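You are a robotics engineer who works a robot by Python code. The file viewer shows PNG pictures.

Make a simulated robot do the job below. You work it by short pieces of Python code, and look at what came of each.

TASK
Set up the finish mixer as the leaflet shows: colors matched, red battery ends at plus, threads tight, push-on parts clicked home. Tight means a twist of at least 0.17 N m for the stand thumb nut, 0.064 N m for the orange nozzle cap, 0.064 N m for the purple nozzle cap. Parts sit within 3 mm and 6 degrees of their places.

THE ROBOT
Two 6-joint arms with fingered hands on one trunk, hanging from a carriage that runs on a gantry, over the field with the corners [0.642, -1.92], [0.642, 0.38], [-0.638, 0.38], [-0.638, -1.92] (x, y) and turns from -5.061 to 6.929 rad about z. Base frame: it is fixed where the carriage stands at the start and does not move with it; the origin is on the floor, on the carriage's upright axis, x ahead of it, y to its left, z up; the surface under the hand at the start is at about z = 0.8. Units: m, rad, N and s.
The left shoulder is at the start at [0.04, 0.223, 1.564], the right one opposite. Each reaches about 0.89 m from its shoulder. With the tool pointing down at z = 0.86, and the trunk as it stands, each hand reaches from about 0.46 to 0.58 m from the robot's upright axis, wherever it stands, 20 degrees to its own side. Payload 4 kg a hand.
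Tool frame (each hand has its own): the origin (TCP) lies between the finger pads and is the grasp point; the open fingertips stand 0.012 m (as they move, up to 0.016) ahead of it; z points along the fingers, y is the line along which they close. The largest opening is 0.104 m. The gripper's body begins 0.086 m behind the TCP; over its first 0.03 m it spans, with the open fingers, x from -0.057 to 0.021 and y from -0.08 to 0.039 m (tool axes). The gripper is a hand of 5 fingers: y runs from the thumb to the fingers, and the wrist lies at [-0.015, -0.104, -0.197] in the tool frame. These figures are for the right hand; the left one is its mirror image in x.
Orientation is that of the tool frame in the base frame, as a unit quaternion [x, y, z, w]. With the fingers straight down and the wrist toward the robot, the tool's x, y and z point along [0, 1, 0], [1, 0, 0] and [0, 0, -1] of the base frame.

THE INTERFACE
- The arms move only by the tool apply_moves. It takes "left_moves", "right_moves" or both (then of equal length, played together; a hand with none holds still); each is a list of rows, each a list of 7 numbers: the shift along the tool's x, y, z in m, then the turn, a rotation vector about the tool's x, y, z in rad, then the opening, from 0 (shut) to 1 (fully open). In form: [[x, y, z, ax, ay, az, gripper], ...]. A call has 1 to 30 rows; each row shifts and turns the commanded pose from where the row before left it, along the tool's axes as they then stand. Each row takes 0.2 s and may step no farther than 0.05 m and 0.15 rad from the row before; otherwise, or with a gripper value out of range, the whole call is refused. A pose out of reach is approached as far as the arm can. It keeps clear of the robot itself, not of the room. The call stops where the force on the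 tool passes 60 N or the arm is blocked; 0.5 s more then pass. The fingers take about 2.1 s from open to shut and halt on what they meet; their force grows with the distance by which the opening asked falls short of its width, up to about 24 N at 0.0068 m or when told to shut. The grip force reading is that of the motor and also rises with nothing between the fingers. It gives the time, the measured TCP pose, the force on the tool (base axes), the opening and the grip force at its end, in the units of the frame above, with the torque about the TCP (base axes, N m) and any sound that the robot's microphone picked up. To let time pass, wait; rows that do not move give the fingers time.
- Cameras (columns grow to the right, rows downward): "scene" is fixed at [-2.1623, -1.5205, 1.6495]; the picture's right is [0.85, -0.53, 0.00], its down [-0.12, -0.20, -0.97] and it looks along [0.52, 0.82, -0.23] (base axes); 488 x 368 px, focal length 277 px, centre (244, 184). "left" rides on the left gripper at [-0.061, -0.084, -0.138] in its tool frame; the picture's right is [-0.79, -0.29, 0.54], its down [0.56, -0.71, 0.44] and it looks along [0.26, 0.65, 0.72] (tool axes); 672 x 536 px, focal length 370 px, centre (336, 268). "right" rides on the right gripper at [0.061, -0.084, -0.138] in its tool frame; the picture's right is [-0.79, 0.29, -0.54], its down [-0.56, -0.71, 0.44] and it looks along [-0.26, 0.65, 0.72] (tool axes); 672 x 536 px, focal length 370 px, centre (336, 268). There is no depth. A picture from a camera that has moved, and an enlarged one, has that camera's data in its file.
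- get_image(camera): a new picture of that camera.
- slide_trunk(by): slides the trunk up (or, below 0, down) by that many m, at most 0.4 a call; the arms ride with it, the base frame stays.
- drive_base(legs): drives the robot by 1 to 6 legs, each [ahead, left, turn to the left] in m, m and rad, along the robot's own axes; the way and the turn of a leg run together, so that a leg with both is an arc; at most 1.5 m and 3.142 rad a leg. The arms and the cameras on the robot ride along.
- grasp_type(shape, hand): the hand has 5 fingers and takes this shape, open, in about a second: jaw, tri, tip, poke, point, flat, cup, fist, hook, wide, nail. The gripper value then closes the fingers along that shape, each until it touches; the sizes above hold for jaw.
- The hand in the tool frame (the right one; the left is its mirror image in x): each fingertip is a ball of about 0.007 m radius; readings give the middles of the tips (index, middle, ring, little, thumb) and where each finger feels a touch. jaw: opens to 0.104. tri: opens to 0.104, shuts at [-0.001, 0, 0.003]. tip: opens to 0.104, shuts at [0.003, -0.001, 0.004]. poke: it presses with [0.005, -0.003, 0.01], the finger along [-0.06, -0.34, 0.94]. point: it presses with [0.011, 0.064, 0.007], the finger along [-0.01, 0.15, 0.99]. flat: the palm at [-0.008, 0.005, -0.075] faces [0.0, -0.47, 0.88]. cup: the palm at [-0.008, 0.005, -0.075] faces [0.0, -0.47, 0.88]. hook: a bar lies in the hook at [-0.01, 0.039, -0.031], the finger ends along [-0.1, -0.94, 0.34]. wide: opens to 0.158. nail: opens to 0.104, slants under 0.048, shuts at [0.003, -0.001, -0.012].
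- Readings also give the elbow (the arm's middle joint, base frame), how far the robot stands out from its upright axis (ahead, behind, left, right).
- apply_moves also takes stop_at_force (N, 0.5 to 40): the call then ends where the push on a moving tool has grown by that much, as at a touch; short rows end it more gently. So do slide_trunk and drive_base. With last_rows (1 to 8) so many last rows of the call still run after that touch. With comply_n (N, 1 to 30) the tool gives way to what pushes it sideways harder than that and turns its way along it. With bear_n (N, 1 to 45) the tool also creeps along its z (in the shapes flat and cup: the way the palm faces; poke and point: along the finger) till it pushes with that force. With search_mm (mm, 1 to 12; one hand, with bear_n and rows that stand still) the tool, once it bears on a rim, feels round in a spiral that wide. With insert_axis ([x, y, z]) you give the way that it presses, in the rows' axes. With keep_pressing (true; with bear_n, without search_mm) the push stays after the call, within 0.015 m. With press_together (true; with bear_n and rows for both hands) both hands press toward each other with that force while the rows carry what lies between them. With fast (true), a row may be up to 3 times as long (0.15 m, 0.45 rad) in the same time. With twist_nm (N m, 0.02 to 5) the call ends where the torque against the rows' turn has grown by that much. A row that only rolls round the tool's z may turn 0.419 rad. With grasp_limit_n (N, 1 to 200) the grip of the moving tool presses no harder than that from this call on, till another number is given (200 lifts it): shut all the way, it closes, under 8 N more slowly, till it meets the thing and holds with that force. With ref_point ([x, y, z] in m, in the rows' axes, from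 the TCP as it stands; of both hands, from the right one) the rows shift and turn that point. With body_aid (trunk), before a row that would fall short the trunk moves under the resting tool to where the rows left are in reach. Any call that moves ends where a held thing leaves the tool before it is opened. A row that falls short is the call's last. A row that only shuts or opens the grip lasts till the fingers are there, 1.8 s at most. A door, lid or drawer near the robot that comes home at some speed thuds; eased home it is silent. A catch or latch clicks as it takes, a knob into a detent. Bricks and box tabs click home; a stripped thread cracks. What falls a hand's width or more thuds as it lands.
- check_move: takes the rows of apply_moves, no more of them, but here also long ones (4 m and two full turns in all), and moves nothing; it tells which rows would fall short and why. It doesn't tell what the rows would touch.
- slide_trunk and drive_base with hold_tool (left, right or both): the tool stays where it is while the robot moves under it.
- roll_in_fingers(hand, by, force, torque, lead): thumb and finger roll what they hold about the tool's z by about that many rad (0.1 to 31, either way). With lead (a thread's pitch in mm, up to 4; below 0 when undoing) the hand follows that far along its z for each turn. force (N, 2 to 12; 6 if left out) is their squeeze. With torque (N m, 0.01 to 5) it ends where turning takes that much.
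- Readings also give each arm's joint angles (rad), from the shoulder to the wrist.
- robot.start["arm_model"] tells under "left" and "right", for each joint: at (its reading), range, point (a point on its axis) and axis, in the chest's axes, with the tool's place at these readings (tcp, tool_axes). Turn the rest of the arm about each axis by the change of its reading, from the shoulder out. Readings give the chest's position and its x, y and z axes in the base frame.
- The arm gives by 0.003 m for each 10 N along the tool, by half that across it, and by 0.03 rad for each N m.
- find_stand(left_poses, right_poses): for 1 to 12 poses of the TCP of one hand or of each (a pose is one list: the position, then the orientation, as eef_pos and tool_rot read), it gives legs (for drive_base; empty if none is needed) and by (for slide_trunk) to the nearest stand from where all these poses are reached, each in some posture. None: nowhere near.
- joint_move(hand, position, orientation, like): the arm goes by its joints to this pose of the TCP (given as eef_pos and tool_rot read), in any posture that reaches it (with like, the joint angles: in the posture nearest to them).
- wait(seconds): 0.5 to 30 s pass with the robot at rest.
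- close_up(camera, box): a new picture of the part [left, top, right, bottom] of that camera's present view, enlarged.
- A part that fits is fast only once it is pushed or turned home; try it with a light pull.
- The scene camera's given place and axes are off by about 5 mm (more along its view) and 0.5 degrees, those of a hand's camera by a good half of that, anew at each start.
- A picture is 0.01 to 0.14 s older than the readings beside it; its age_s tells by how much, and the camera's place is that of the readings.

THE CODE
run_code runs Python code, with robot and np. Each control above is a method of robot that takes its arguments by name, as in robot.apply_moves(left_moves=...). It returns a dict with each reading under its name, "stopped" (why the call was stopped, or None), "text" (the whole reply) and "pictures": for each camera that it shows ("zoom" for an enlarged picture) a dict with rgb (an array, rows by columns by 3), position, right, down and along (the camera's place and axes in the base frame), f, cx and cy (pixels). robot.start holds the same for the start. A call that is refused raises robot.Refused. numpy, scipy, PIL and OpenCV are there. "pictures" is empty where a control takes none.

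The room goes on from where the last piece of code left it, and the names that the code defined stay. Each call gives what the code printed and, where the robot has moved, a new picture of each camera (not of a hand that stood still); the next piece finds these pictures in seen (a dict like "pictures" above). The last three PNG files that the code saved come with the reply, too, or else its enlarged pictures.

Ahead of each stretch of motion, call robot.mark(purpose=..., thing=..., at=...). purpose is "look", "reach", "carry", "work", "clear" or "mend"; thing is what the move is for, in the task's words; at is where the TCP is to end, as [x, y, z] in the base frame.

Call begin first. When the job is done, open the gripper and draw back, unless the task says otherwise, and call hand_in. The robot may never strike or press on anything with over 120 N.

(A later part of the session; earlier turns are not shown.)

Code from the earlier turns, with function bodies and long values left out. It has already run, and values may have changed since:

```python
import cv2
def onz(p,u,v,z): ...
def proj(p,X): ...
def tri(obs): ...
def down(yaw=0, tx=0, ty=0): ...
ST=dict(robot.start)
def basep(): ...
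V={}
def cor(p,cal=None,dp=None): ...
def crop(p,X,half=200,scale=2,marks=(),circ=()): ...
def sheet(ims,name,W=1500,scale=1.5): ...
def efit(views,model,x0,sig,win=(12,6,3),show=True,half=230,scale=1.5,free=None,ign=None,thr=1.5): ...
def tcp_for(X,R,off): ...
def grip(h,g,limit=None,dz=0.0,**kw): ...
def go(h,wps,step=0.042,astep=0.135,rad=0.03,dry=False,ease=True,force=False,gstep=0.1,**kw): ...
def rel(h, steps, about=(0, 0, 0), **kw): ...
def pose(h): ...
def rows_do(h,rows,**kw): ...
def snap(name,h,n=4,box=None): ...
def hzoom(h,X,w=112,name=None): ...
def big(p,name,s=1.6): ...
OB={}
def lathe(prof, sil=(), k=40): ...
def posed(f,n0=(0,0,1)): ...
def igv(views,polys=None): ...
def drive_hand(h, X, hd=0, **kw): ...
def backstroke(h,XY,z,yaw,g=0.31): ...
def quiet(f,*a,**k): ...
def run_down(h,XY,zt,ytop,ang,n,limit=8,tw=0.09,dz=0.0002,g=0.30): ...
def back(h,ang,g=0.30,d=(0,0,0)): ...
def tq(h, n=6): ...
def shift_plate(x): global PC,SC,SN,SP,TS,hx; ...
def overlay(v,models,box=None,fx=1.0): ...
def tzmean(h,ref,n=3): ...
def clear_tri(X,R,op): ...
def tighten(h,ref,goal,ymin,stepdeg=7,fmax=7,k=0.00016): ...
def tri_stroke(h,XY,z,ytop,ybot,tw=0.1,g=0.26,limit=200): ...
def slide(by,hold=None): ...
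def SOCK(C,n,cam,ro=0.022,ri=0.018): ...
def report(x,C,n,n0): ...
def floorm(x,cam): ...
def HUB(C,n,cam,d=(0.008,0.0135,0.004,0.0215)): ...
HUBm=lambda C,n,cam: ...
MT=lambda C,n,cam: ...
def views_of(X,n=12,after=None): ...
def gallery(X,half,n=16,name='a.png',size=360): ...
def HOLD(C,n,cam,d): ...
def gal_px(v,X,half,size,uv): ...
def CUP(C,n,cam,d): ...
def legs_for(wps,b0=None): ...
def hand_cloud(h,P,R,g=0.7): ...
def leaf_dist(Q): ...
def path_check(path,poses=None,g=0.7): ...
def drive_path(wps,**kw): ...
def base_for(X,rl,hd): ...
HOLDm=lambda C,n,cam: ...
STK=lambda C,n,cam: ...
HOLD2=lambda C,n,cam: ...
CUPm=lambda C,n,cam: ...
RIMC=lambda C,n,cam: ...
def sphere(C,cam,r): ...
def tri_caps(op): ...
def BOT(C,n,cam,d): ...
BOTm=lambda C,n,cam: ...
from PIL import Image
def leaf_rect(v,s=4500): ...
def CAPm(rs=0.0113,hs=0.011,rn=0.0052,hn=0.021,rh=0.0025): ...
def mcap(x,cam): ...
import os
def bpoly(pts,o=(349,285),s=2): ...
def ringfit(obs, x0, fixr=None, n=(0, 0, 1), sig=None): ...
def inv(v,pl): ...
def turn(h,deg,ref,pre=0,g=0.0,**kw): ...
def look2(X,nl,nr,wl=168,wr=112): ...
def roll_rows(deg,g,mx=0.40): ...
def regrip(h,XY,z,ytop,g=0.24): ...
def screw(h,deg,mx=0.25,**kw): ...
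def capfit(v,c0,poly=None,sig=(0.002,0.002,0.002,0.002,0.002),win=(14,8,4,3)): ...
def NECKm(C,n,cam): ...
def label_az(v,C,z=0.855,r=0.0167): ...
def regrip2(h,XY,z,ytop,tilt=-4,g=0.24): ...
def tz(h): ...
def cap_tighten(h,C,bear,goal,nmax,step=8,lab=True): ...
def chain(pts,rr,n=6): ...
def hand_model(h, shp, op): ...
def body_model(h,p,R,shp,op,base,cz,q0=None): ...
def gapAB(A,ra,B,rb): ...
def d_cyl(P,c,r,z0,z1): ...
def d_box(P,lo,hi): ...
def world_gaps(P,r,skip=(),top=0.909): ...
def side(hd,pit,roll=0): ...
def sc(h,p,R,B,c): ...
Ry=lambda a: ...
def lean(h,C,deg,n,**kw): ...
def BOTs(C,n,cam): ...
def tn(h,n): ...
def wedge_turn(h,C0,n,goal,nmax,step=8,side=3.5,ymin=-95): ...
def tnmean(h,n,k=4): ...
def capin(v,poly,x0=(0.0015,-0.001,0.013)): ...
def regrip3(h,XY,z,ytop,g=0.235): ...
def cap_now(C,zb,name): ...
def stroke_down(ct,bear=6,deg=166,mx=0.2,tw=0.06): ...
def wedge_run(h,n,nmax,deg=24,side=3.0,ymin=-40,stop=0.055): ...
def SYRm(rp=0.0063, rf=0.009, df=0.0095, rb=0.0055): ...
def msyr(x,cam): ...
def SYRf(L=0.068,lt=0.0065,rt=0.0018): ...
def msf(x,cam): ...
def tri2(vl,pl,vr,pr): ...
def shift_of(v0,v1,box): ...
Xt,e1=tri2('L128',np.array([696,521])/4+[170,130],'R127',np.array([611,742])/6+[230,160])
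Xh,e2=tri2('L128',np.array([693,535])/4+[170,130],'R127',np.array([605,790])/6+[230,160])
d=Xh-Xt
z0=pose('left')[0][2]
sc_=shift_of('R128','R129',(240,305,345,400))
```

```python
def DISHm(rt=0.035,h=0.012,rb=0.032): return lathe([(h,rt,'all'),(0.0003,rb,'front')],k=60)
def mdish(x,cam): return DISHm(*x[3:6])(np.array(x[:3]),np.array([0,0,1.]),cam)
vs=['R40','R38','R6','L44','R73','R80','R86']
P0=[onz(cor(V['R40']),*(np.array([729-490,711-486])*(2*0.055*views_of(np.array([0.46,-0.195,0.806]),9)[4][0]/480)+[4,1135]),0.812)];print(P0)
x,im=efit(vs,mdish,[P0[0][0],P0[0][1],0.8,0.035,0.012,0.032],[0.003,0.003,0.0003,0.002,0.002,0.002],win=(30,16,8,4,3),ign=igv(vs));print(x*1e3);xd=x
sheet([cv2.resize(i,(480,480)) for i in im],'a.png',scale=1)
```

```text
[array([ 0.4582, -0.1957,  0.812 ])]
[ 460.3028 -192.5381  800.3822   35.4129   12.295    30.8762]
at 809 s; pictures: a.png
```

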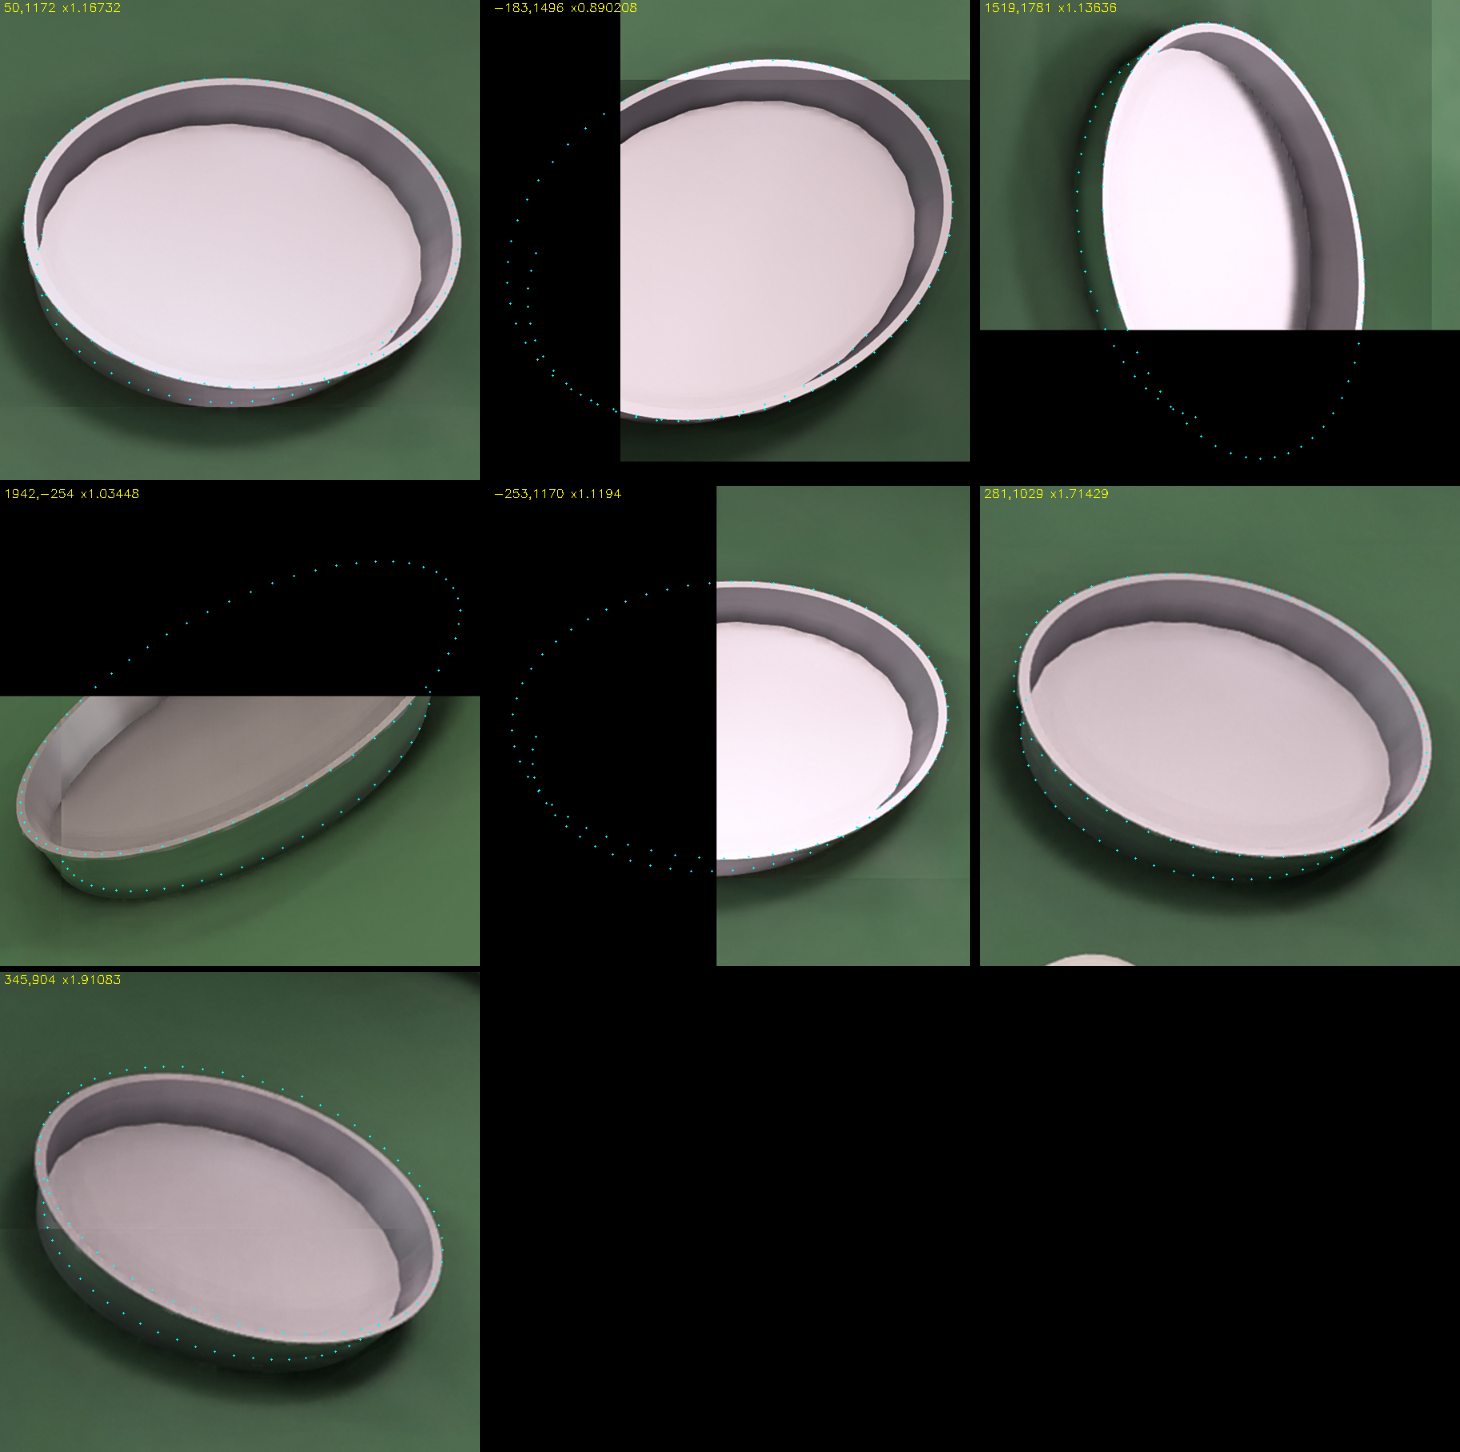

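```python
Xb=np.array([0.643,-0.19,0.82]);print(views_of(Xb,14))
ims=[]
for v in ('L125','L123','R41','R83'):
    p=cor(V[v]);s=p['f']/np.linalg.norm(Xb-p['position']);im=cv2.resize(crop(p,Xb,int(s*0.10),1),(740,740));cv2.putText(im,v,(4,730),0,0.7,(0,255,255),2);ims.append(im)
sheet(ims,'a.png',scale=1)
```

```text
[(np.float64(10051.262474812005), 'L125'), (np.float64(9855.78895165909), 'R13'), (np.float64(9286.910252356318), 'R4'), (np.float64(8409.593617971992), 'R2'), (np.float64(8259.692179573673), 'R14'), (np.float64(7560.578511286423), 'R12'), (np.float64(6949.682541493419), 'R3'), (np.float64(6863.662131536671), 'L11'), (np.float64(6683.564068240793), 'R67'), (np.float64(5977.678610903716), 'L123'), (np.float64(5809.920977037973), 'R41'), (np.float64(5784.868484920176), 'L75'), (np.float64(5381.053396180498), 'L78'), (np.float64(5179.326391274054), 'R16')]
at 809 s; pictures: a.png
```

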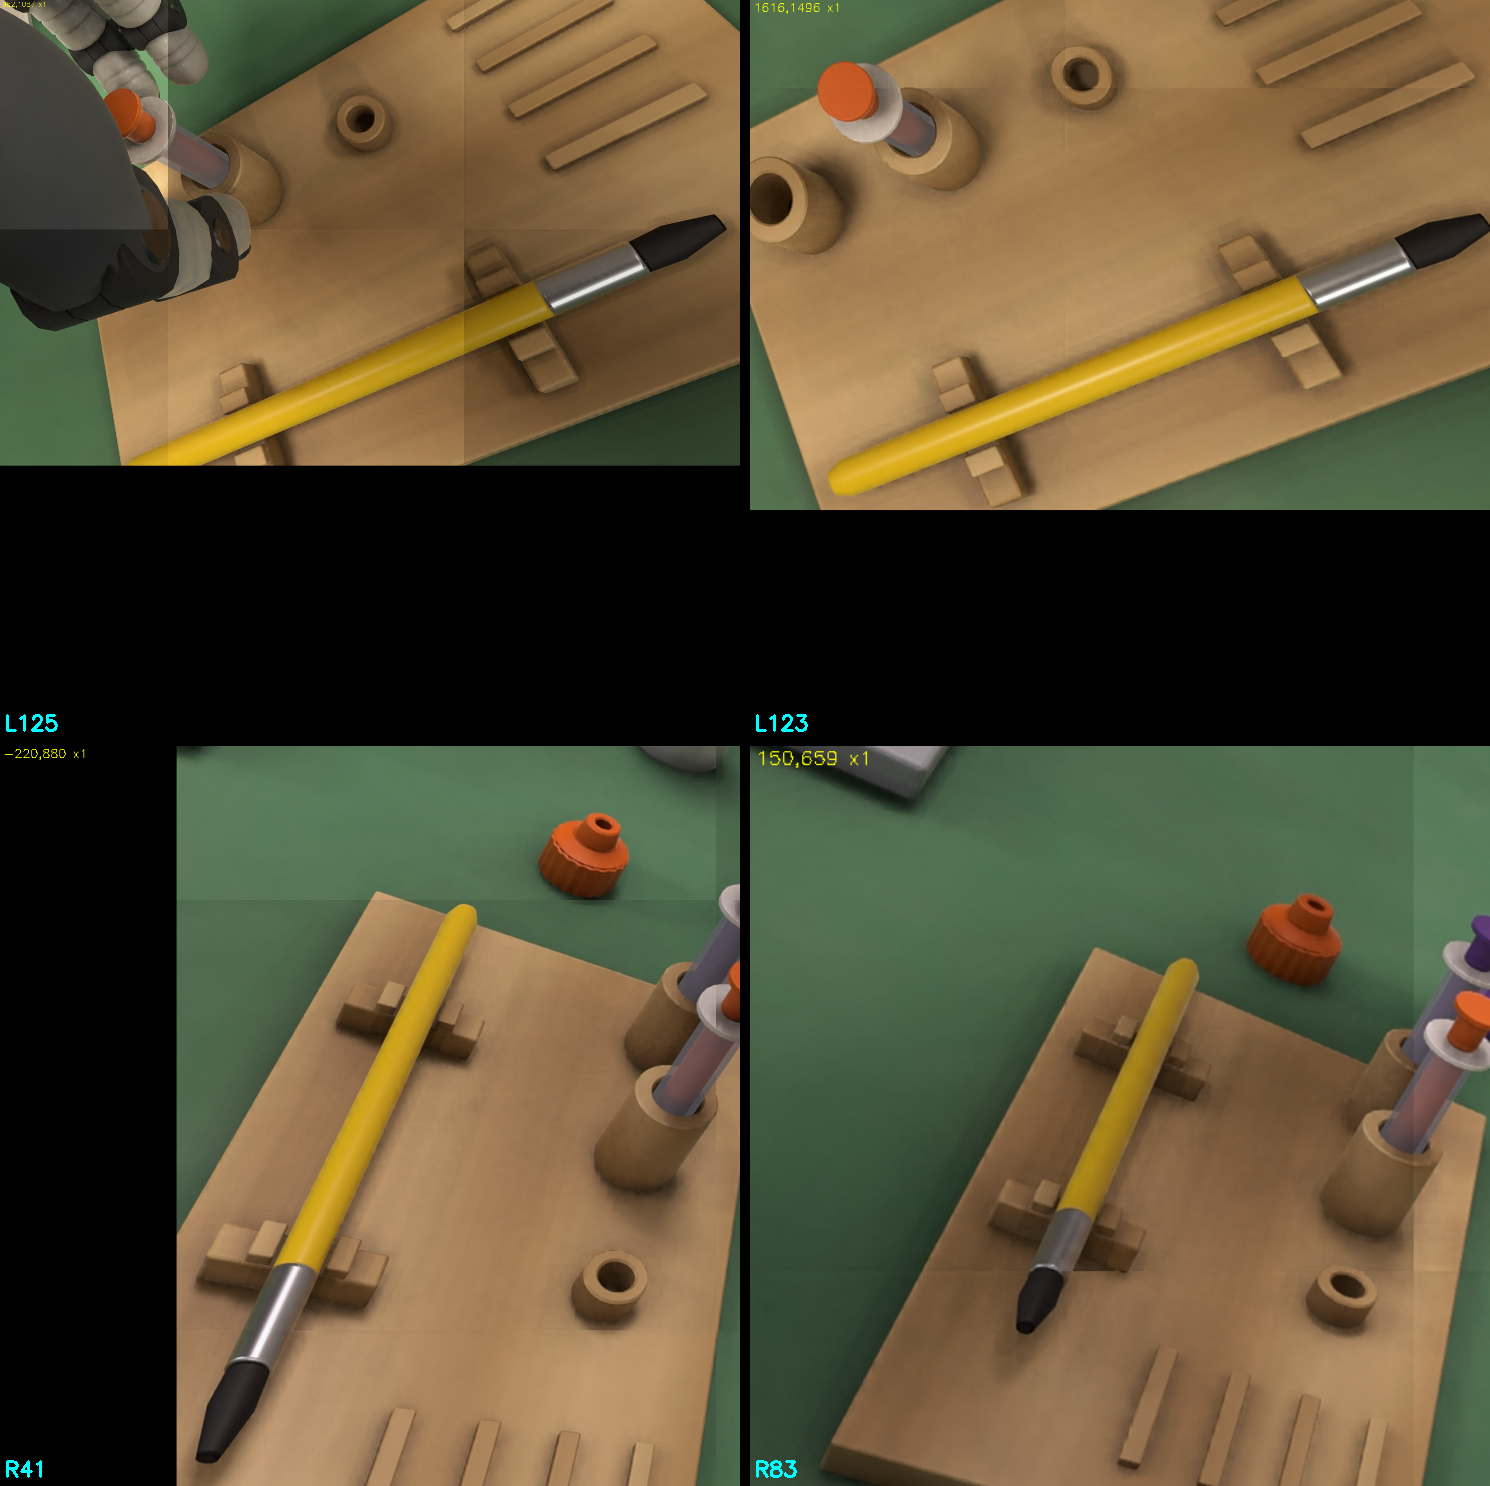

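```python
def px(v,a,X=Xb,half=0.10,size=740):
    p=cor(V[v]);s=p['f']/np.linalg.norm(X-p['position']);hf=int(s*half);c=proj(p,X);return np.array([int(c[0])-hf,int(c[1])-hf])+np.array(a)*2*hf/size
A_,e=tri([(cor(V['L123']),*px('L123',(832-750,480))),(cor(V['R41']),*px('R41',(464,910-746))),(cor(V['R83']),*px('R83',(1186-750,965-746)))]);print(A_,e)
T_,e=tri([(cor(V['L125']),*px('L125',(721,222))),(cor(V['R41']),*px('R41',(208,1456-746))),(cor(V['R83']),*px('R83',(1025-750,1328-746)))]);print(T_,e,np.linalg.norm(A_-T_))
def BRm(r=0.004):
    return lathe([],[(0.008,r,0.035,r),(0.04,r,0.10,r)])
def mbr(x,cam):
    a=np.array([x[0],A_[1],x[1]]);t=np.array([x[2],T_[1],x[3]]);n=(t-a)/np.linalg.norm(t-a);return BRm(x[4])(a,n,cam)
vs=['L125','L123','R41','R83','L78','R67']
x,im=efit(vs,mbr,[A_[0],A_[2],T_[0],T_[2],0.004],[0.002]*4+[0.001],win=(12,6,3),ign=igv(vs));print(x*1e3);xbr=x
sheet([cv2.resize(i,(480,480)) for i in im],'a.png',scale=1)
I=leaf_rect('R60',9000);Image.fromarray(I[1880:2680,760:2600]).save('b.png')
print(OB['bh'],OB['dr'])
```

```text
[ 0.645  -0.1204  0.8214] [0.000881001102401189, 0.0005648847501704259, 0.00046499154669948456]
[ 0.6404 -0.2663  0.8201] [0.0003185266913100282, 0.0006164966279616801, 0.0004581413067189671] 0.14595384518357907
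[645.2826 819.8348 640.3255 820.4139   3.6359]
[0.5452 0.2477 0.0358 0.0079] [0.4675 0.2272 0.003  0.0369 0.0333]
at 809 s; pictures: a.png, b.png
```

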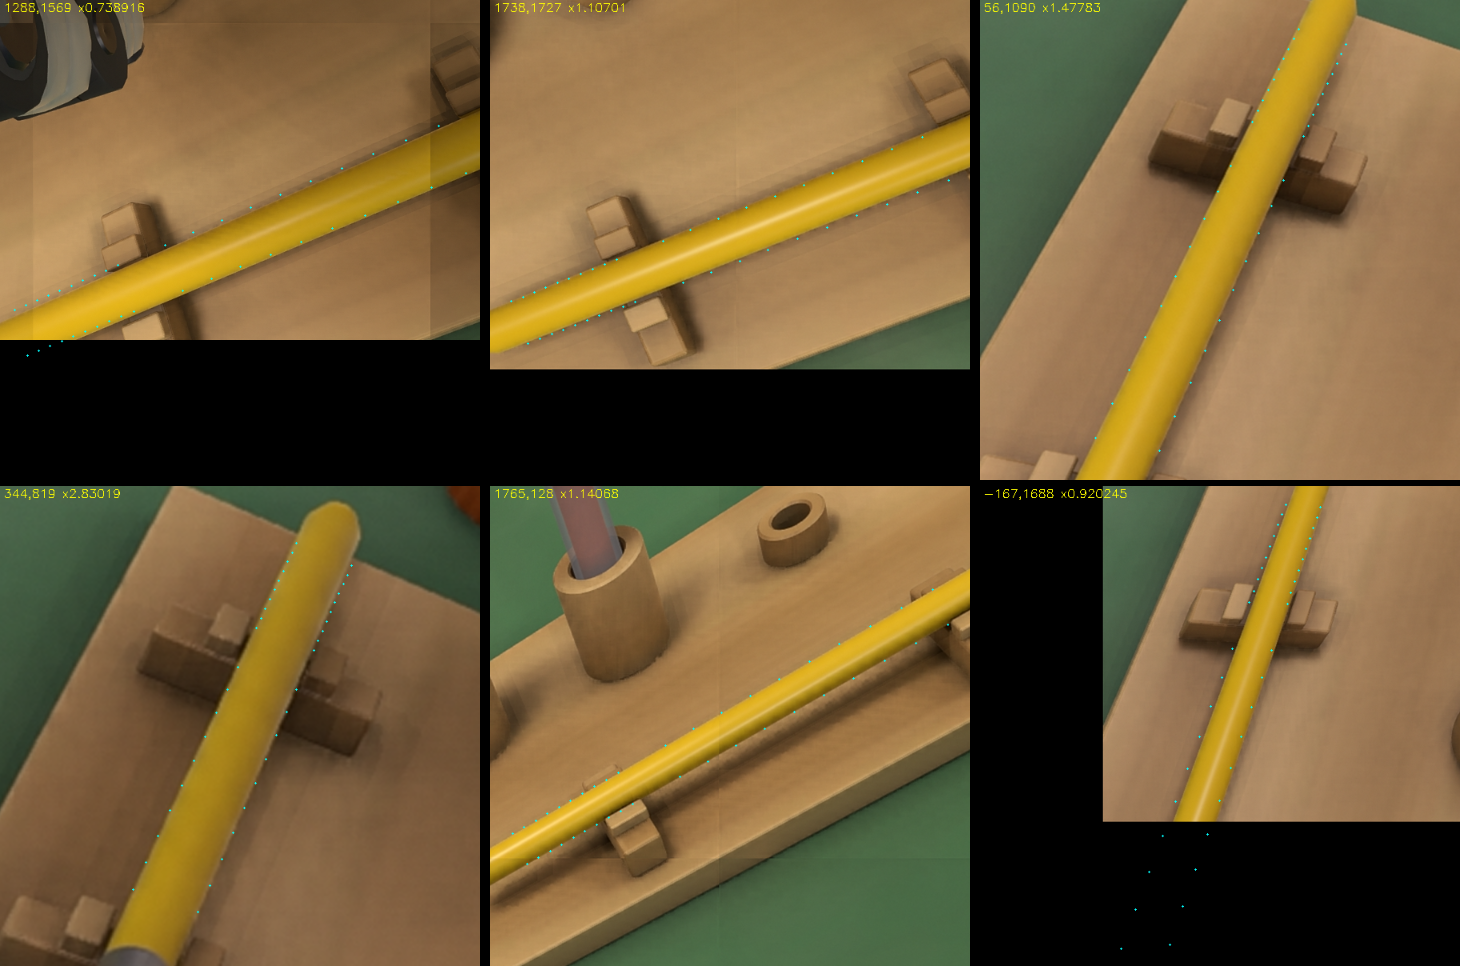

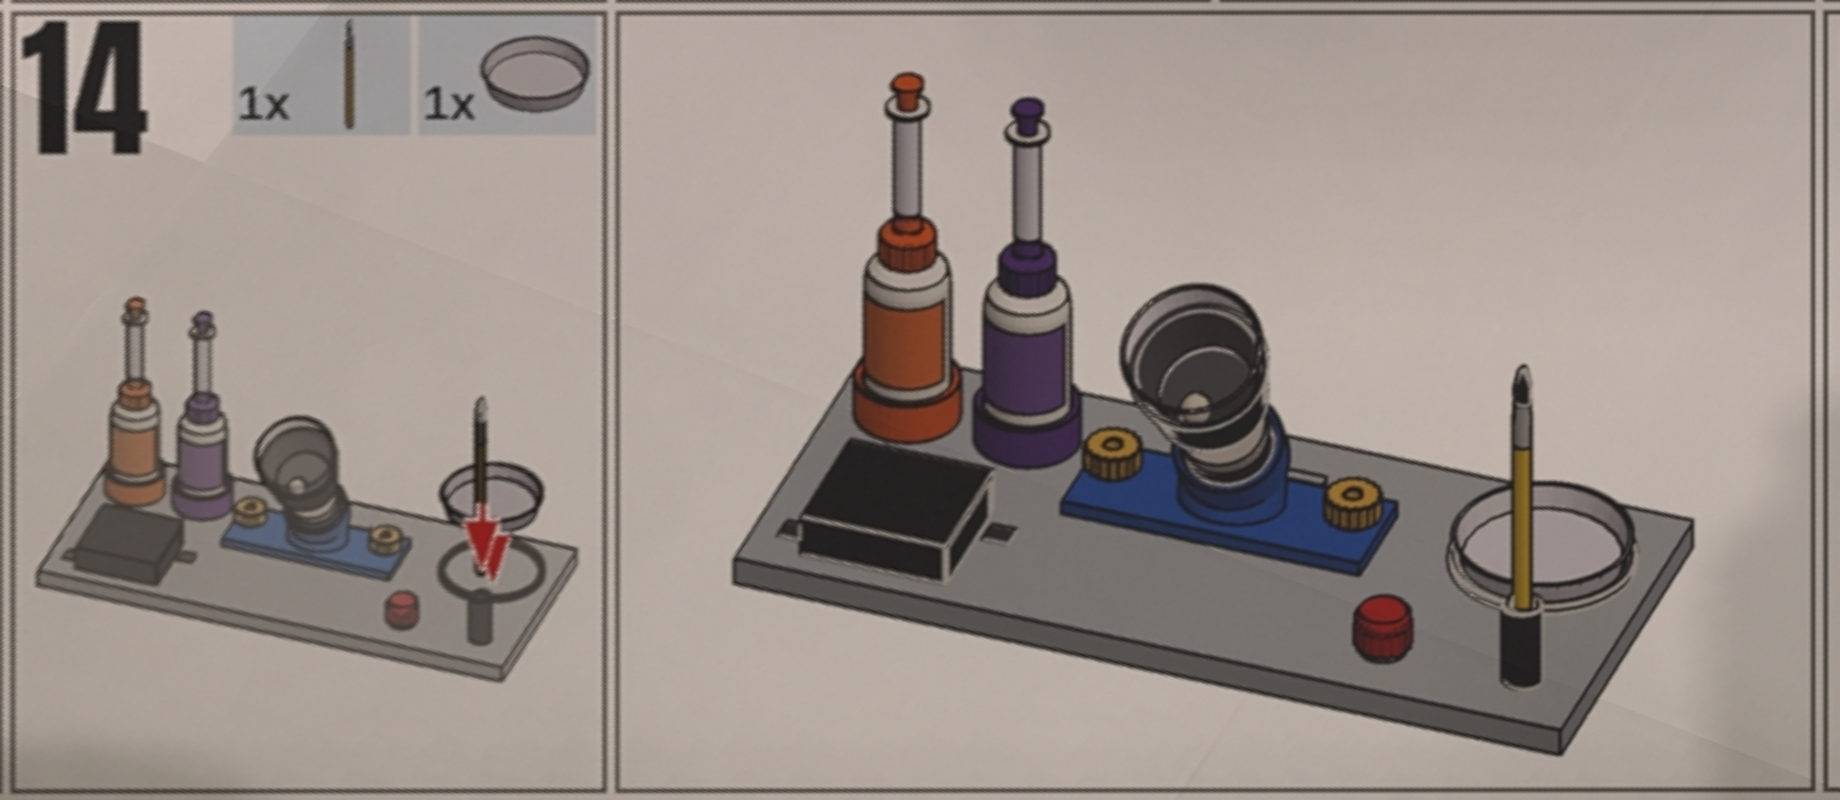

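```python
DR=np.array([0.4675,0.2272]);BH=np.array([0.5452,0.2477]);DI=np.array([0.4603,-0.1927]);refD=[0.0005,-0.0005,0.0035]
def gaps2(A,r):
    w=world_gaps(A,r,skip=('table','plate','dish','syr'),top=0.972)
    for k,v in {'holder':d_cyl(A,BH,0.008,0.8,0.85),'knob':d_cyl(A,(0.546,0.19),0.012,0.8,0.833),'nut2':d_cyl(A,(0.477,0.153),0.013,0.8,0.835),'stand':d_box(A,(0.458,0.04,0.8),(0.502,0.165,0.822))}.items(): w[k]=float((v-r).min())
    return w
b,cz=basep();p,_=pose('left');rl=p[:2]-np.array(b[:2]);print(rl)
for y in (-75,-60,-45,-30,-15,0,15,30):
    R=down(y,0);o=[]
    for C in (DR,DI):
        A,ra,s,q=body_model('left',tcp_for([*C,0.8225 if C is DR else 0.809],R,refD),R,'tri',0.040,(C[0]-rl[0],C[1]-rl[1],0),cz)
        w=gaps2(A,ra);k=min(w,key=w.get);o.append((round(s,3),k,round(w[k],4)))
    print(y,o)
```

```text
[0.4399 0.3401]
-75 [(np.float64(0.095), 'nut2', 0.0007), (np.float64(0.089), 'capO', 0.0125)]
-60 [(np.float64(0.107), 'nut2', 0.0049), (np.float64(0.102), 'capO', 0.0271)]
-45 [(np.float64(0.111), 'knob', 0.0097), (np.float64(0.107), 'capO', 0.0478)]
-30 [(np.float64(0.112), 'knob', 0.0077), (np.float64(0.108), 'capO', 0.0685)]
-15 [(np.float64(0.116), 'knob', 0.0138), (np.float64(0.112), 'capO', 0.0806)]
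0 [(np.float64(0.121), 'holder', 0.0053), (np.float64(0.116), 'botO', 0.0781)]
15 [(np.float64(0.116), 'holder', 0.0074), (np.float64(0.111), 'botO', 0.0752)]
30 [(np.float64(0.11), 'holder', 0.0119), (np.float64(0.104), 'botO', 0.0769)]
at 809 s; pictures: none, as the robot has not moved
```

```python
p,R=pose('left');R1=down(-15,-0.5)
go('left',[(p+[0,0,0.04],R,0.31),(np.array([p[0],p[1]-0.004,0.998]),down(-4,-2),0.34)],rad=0.008)
robot.mark(purpose='reach',thing='dish',at=[0.4603,-0.1927,0.813])
drive_hand('left',tcp_for([*DI,0.99],pose('left')[1],refD))
go('left',[(tcp_for([*DI,0.845],R1,refD),R1,0.86)])
DISH=DISHm(0.0354,0.0125,0.0318)
snap('L131','left');hzoom('right',np.array([*DI,0.82]),168,'R131')
big(V['L131'],'a.png',0.5);Image.fromarray(V['R131']['rgb']).save('b.png')
print(ST['left_fingertips'])
```

```text
left t 810.0 pos [ 0.4597 -0.0482  0.9983] ypr [-3.8 -2.1  0.2] F [-0.5, 0.8, -0.5] T [0.0, 0.0, -0.02] gap 0.037 gf 0.1
  | left joints allow a turn about the tool's z of: [1.745, -1.92]
base [ 0.0201 -0.5304  0.0067] 1.4269 None L [ 0.4604 -0.1947  0.9983] R [ 0.4902 -0.6468  1.0302]
left t 813.6 pos [ 0.4611 -0.1932  0.8486] ypr [-15.   -0.6   0.1] F [-0.3, 0.0, -0.5] T [0.02, 0.04, 0.02] gap 0.0851 gf 0.1
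  | left joints allow a turn about the tool's z of: [2.618, -3.316]
[[-0.0103, 0.0514, 0.0036], [0.0098, 0.0498, 0.0031], [0.0259, -0.0078, -0.0558], [0.0423, -0.0094, -0.0616], [0.001, -0.0511, 0.0019]]
at 814 s; pictures: scene, right, left, a.png, b.png
```

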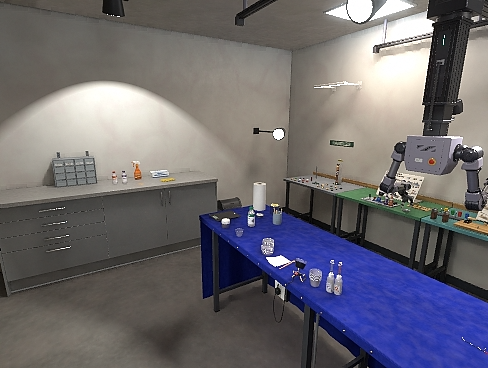

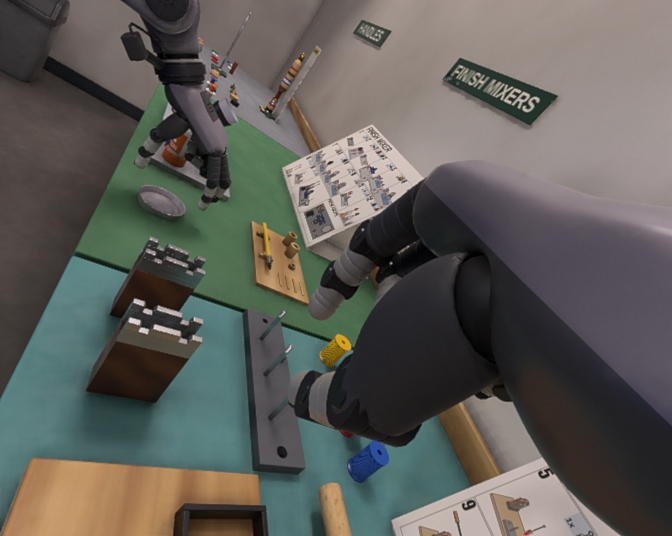

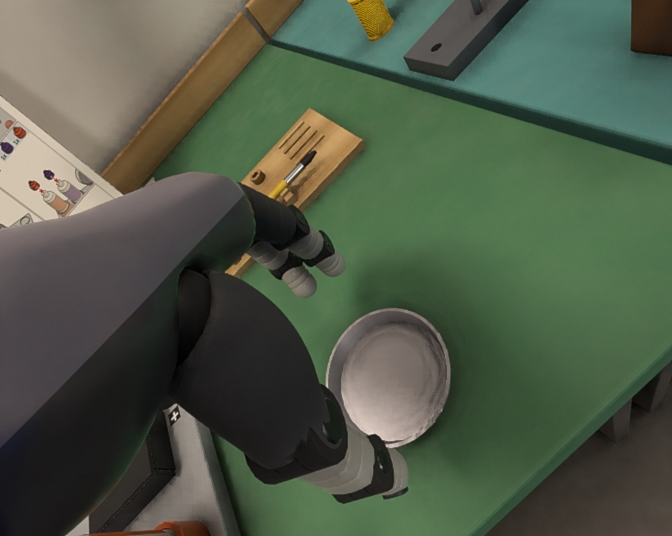

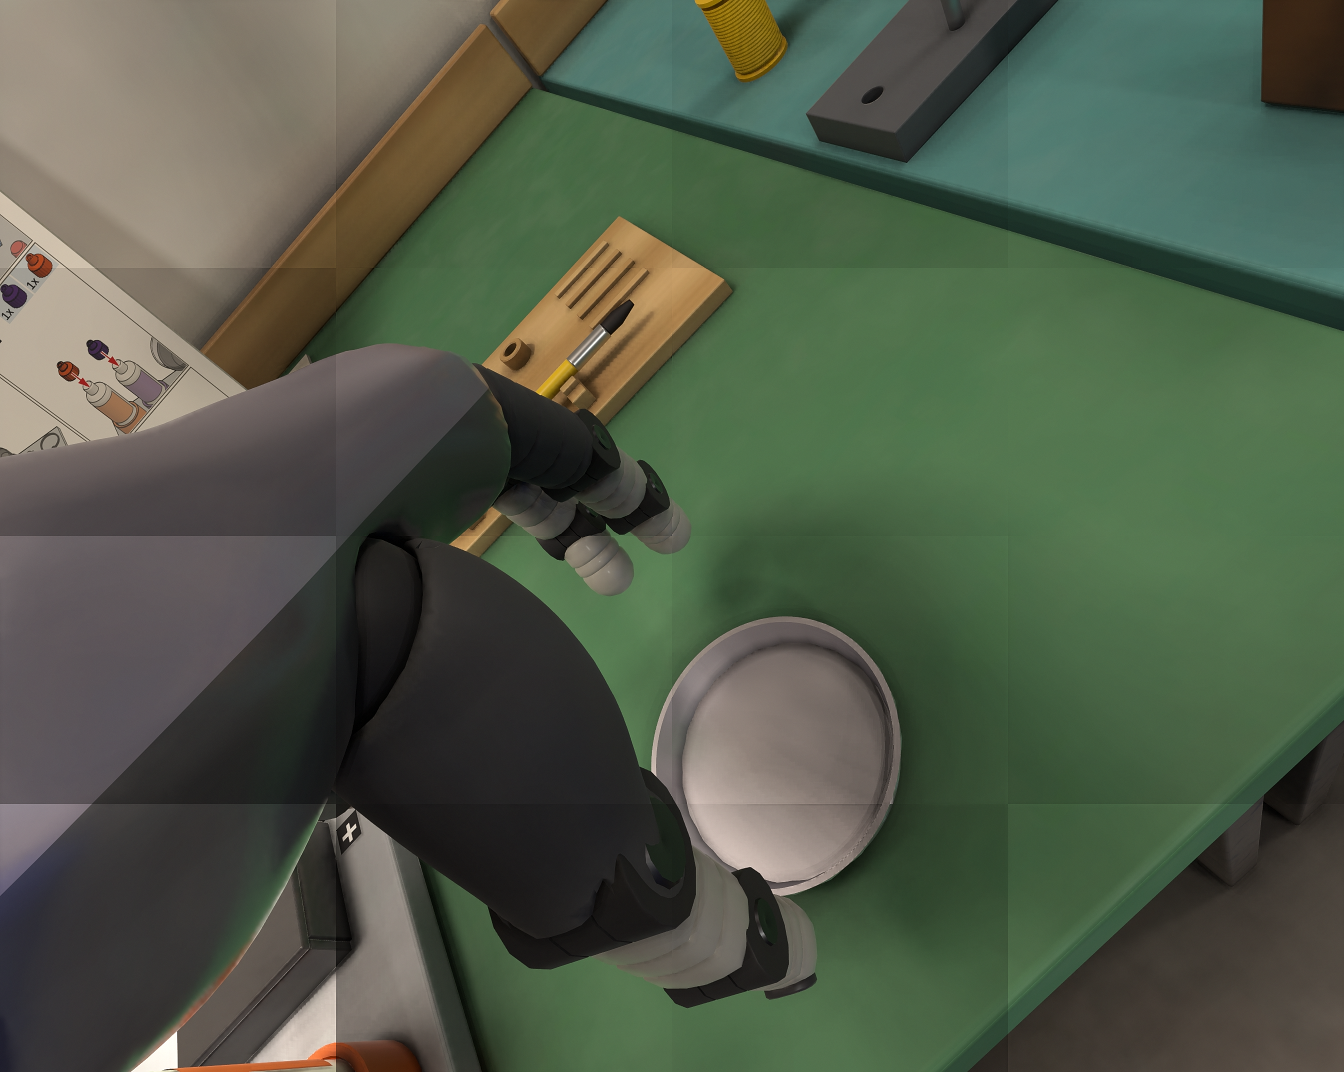

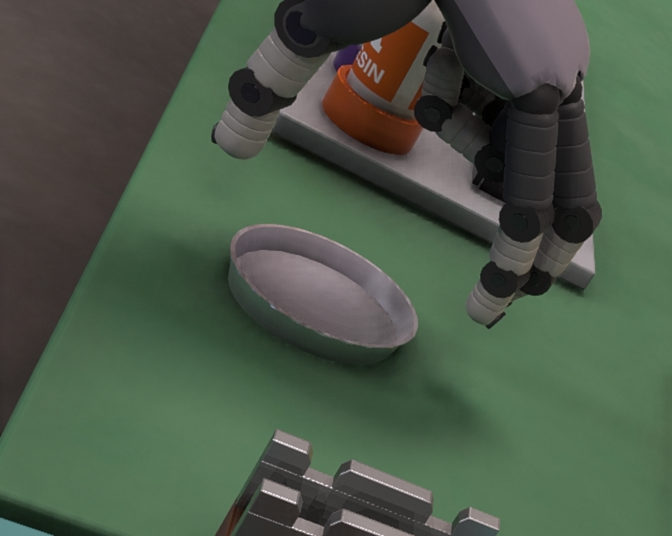

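```python
thD=np.array([[0,880],[760,670],[1200,1300],[1310,1540],[1400,1680],[1520,1730],[1640,1830],[1640,2144],[0,2144]],float)
x,im=efit(['L131'],posed(lathe([(0.0125,0.0354,'all')],k=80)),[*DI,0.8,0,0],[0.003,0.003,0.0003,0.001,0.001],win=(16,8,4,3),ign=igv(['L131'],{'L131':[thD]}));print(x*1e3)
C=x[:2];R1=down(-15,-0.5)
go('left',[(tcp_for([*C,0.815],R1,refD),R1,0.83)],step=0.02)
r=go('left',[(tcp_for([*C,0.8075],R1,refD),R1,0.83)],step=0.0017,ease=False,stop_at_force=2.0)
print(ST['left_fingertips'])
hzoom('left',np.array([*C,0.81]),336,'L132');hzoom('right',np.array([*C,0.81]),134,'R132');sheet([V['L132']['rgb'],V['R132']['rgb']]+im,'a.png',scale=1)
```

```text
[ 459.0094 -193.9741  800.3779   -0.3564   -0.34  ]
left t 814.5 pos [ 0.46   -0.1946  0.8179] ypr [-15.1  -0.6   0.1] F [1.1, -0.2, 0.0] T [-0.02, -0.02, 0.01] gap 0.0841 gf 0.1
  | left joints allow a turn about the tool's z of: [2.269, -3.316]
left t 815.9 pos [ 0.4592 -0.1945  0.8112] ypr [-15.1  -0.6   0.1] F [0.1, 0.4, 0.4] T [-0.01, 0.02, -0.01] gap 0.0841 gf 0.1
  | left joints allow a turn about the tool's z of: [2.094, -3.142]
[[-0.01, 0.0504, 0.0047], [0.0098, 0.0498, 0.0031], [0.0259, -0.0078, -0.0558], [0.0423, -0.0094, -0.0616], [-0.0002, -0.0518, 0.003]]
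at 816 s; pictures: scene, left, a.png
```

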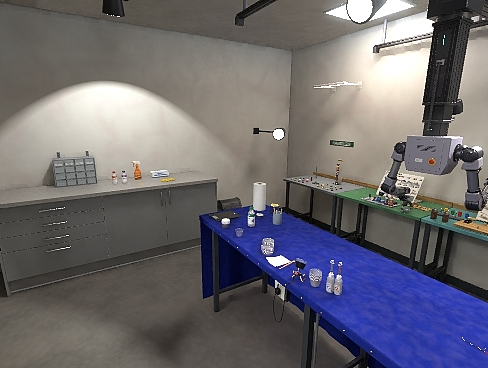

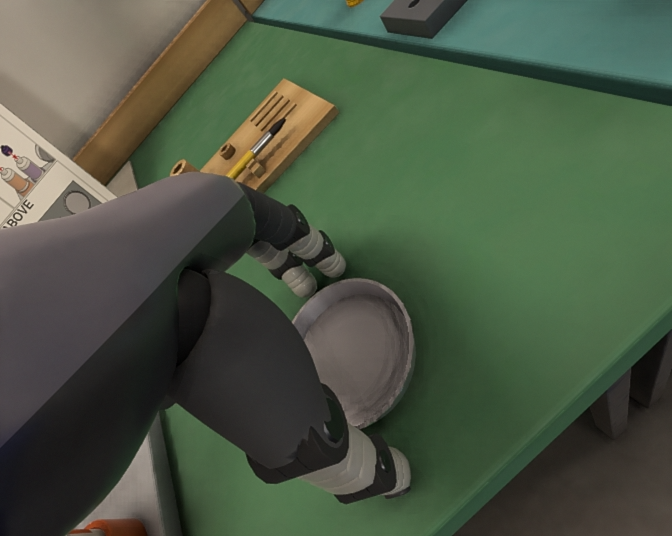

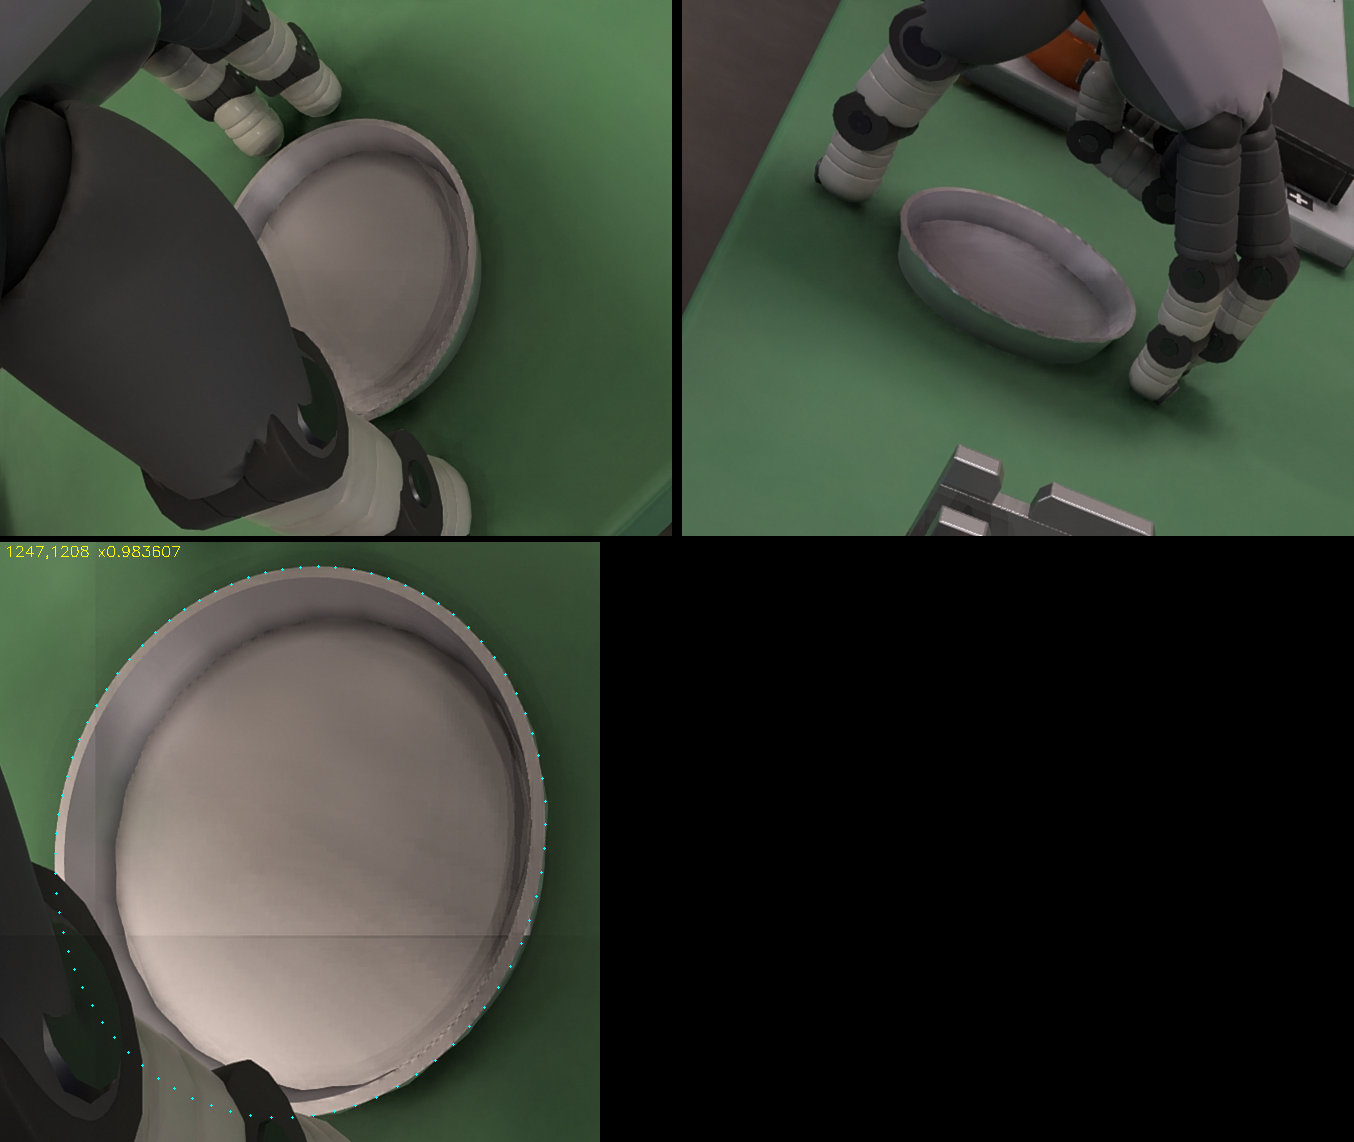

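```python
ST['left_touch']=None
rows_do('left',[[0,0,-0.0012,0,0,0,0.76]]+[[0,0,0,0,0,0,0.0]]*3,grasp_limit_n=8)
print(ST['left_fingertips'])
hzoom('left',np.array([*C,0.81]),336,'L133');hzoom('right',np.array([*C,0.81]),134,'R133');sheet([V['L133']['rgb'],V['R133']['rgb']],'a.png',scale=1)
```

```text
left t 818.2 pos [ 0.4592 -0.1947  0.8127] ypr [-15.1  -0.6   0.1] F [1.0, 0.4, -0.8] T [-0.01, 0.0, 0.01] gap 0.0603 gf 7.8
  | left_mean force: [0.14, 0.12, -0.05]
  | left_touch: [[-0.0068, 0.0321, 0.0035], [0.0095, 0.0328, 0.002], -, -, [0.0005, -0.0332, -0.0001]]
  | right_mean force: [-0.1, 0.18, 0.25]
  | left joints allow a turn about the tool's z of: [2.094, -3.142]
[[-0.0094, 0.0371, 0.0038], [0.01, 0.0387, 0.0036], [0.0264, -0.0074, -0.0632], [0.0426, -0.0104, -0.067], [0.0001, -0.0373, 0.0031]]
at 818 s; pictures: scene, left, a.png
```

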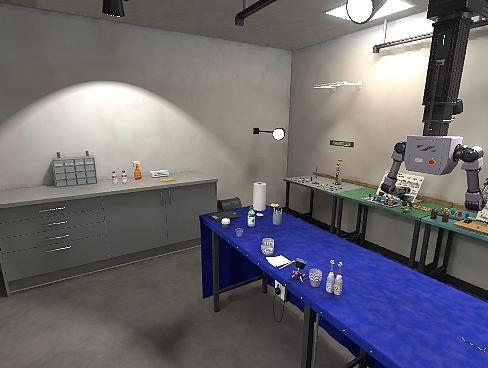

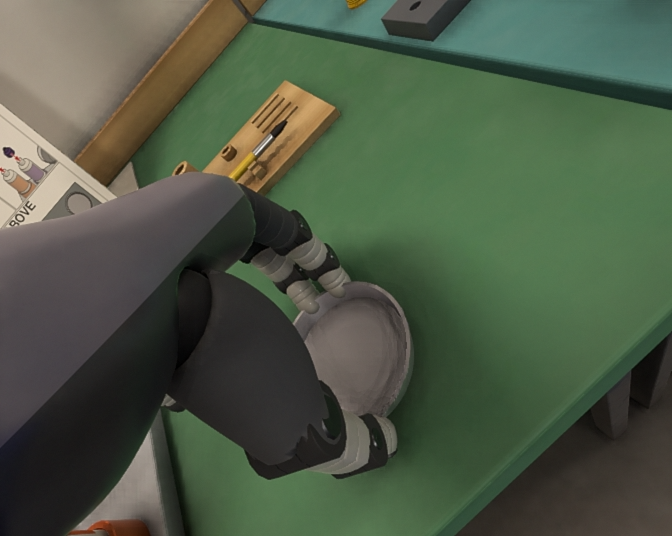

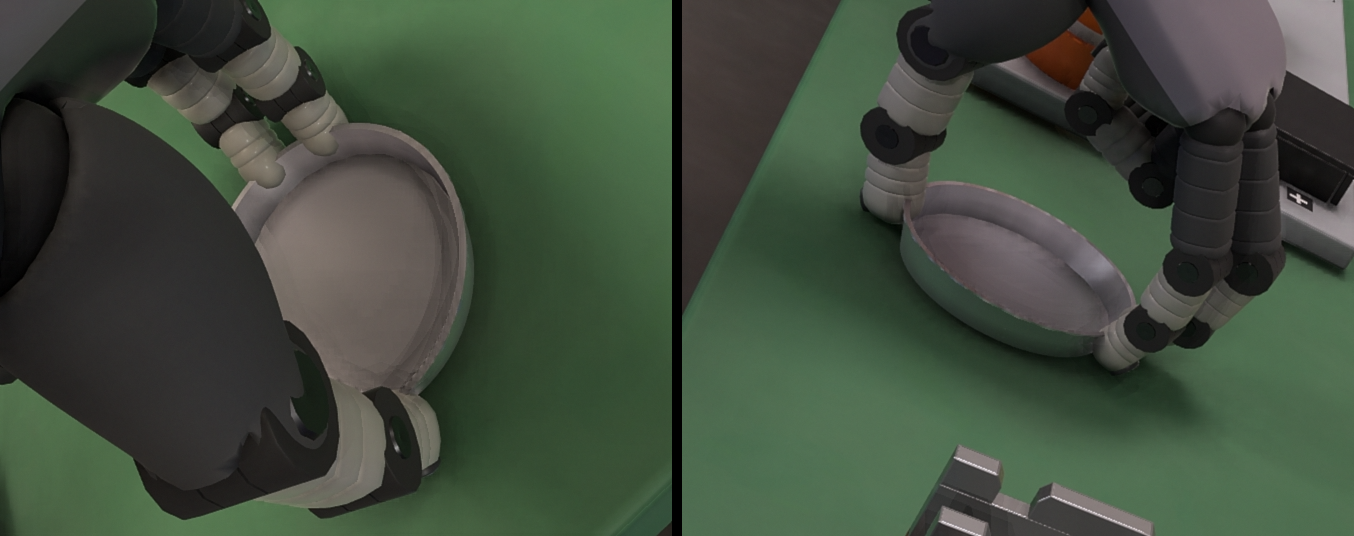

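```python
p,R=pose('left')
robot.mark(purpose='carry',thing='dish',at=[0.4675,0.2272,0.827])
ST['left_touch']=None
go('left',[(np.array([p[0],p[1],1.004]),R,0.0)],step=0.03)
print(ST['left_fingertips'],ST['left_touch'])
P,R=pose('left');hzoom('left',P+[0,0,-0.003],336,'L134');hzoom('right',P+[0,0,-0.003],134,'R134')
thD2=np.array([(0,0),(280,0),(350,125),(335,158),(290,160),(280,190),(235,210),(290,320),(335,385),(420,390),(445,440),(445,536),(0,536)],float)
x,im=efit(['L134'],posed(lathe([(0.0125,0.0354,'all')],k=80)),[*(P+R@[0.0005,0,0.0125]),0,0],[0.003,0.003,0.002,0.05,0.05],win=(16,8,4,3),ign=igv(['L134'],{'L134':[thD2]}));print(x*1e3,R.T@(x[:3]-P)*1e3)
sheet([V['L134']['rgb'],V['R134']['rgb']]+im,'a.png',scale=1)
```

```text
left t 820.3 pos [ 0.4586 -0.1943  1.004 ] ypr [-15.1  -0.6   0.1] F [0.7, 1.1, -0.1] T [-0.01, 0.0, 0.01] gap 0.0602 gf 7.3
  | left_touch: [[-0.0077, 0.0319, 0.003], [0.0095, 0.0334, 0.0022], -, -, [-0.0006, -0.0343, 0.0003]]
  | left joints allow a turn about the tool's z of: [1.571, -2.094]
[[-0.0094, 0.0371, 0.0038], [0.01, 0.0387, 0.0036], [0.0271, -0.0046, -0.0662], [0.043, -0.0076, -0.0704], [0.0001, -0.0373, 0.0031]] [[-0.0077, 0.0319, 0.003], [0.0095, 0.0334, 0.0022], None, None, [-0.0006, -0.0343, 0.0003]]
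[ 460.7884 -190.307   990.7435 -103.2947  -58.2087] [ 4.4316  0.9265 13.2632]
at 820 s; pictures: scene, left, a.png
```

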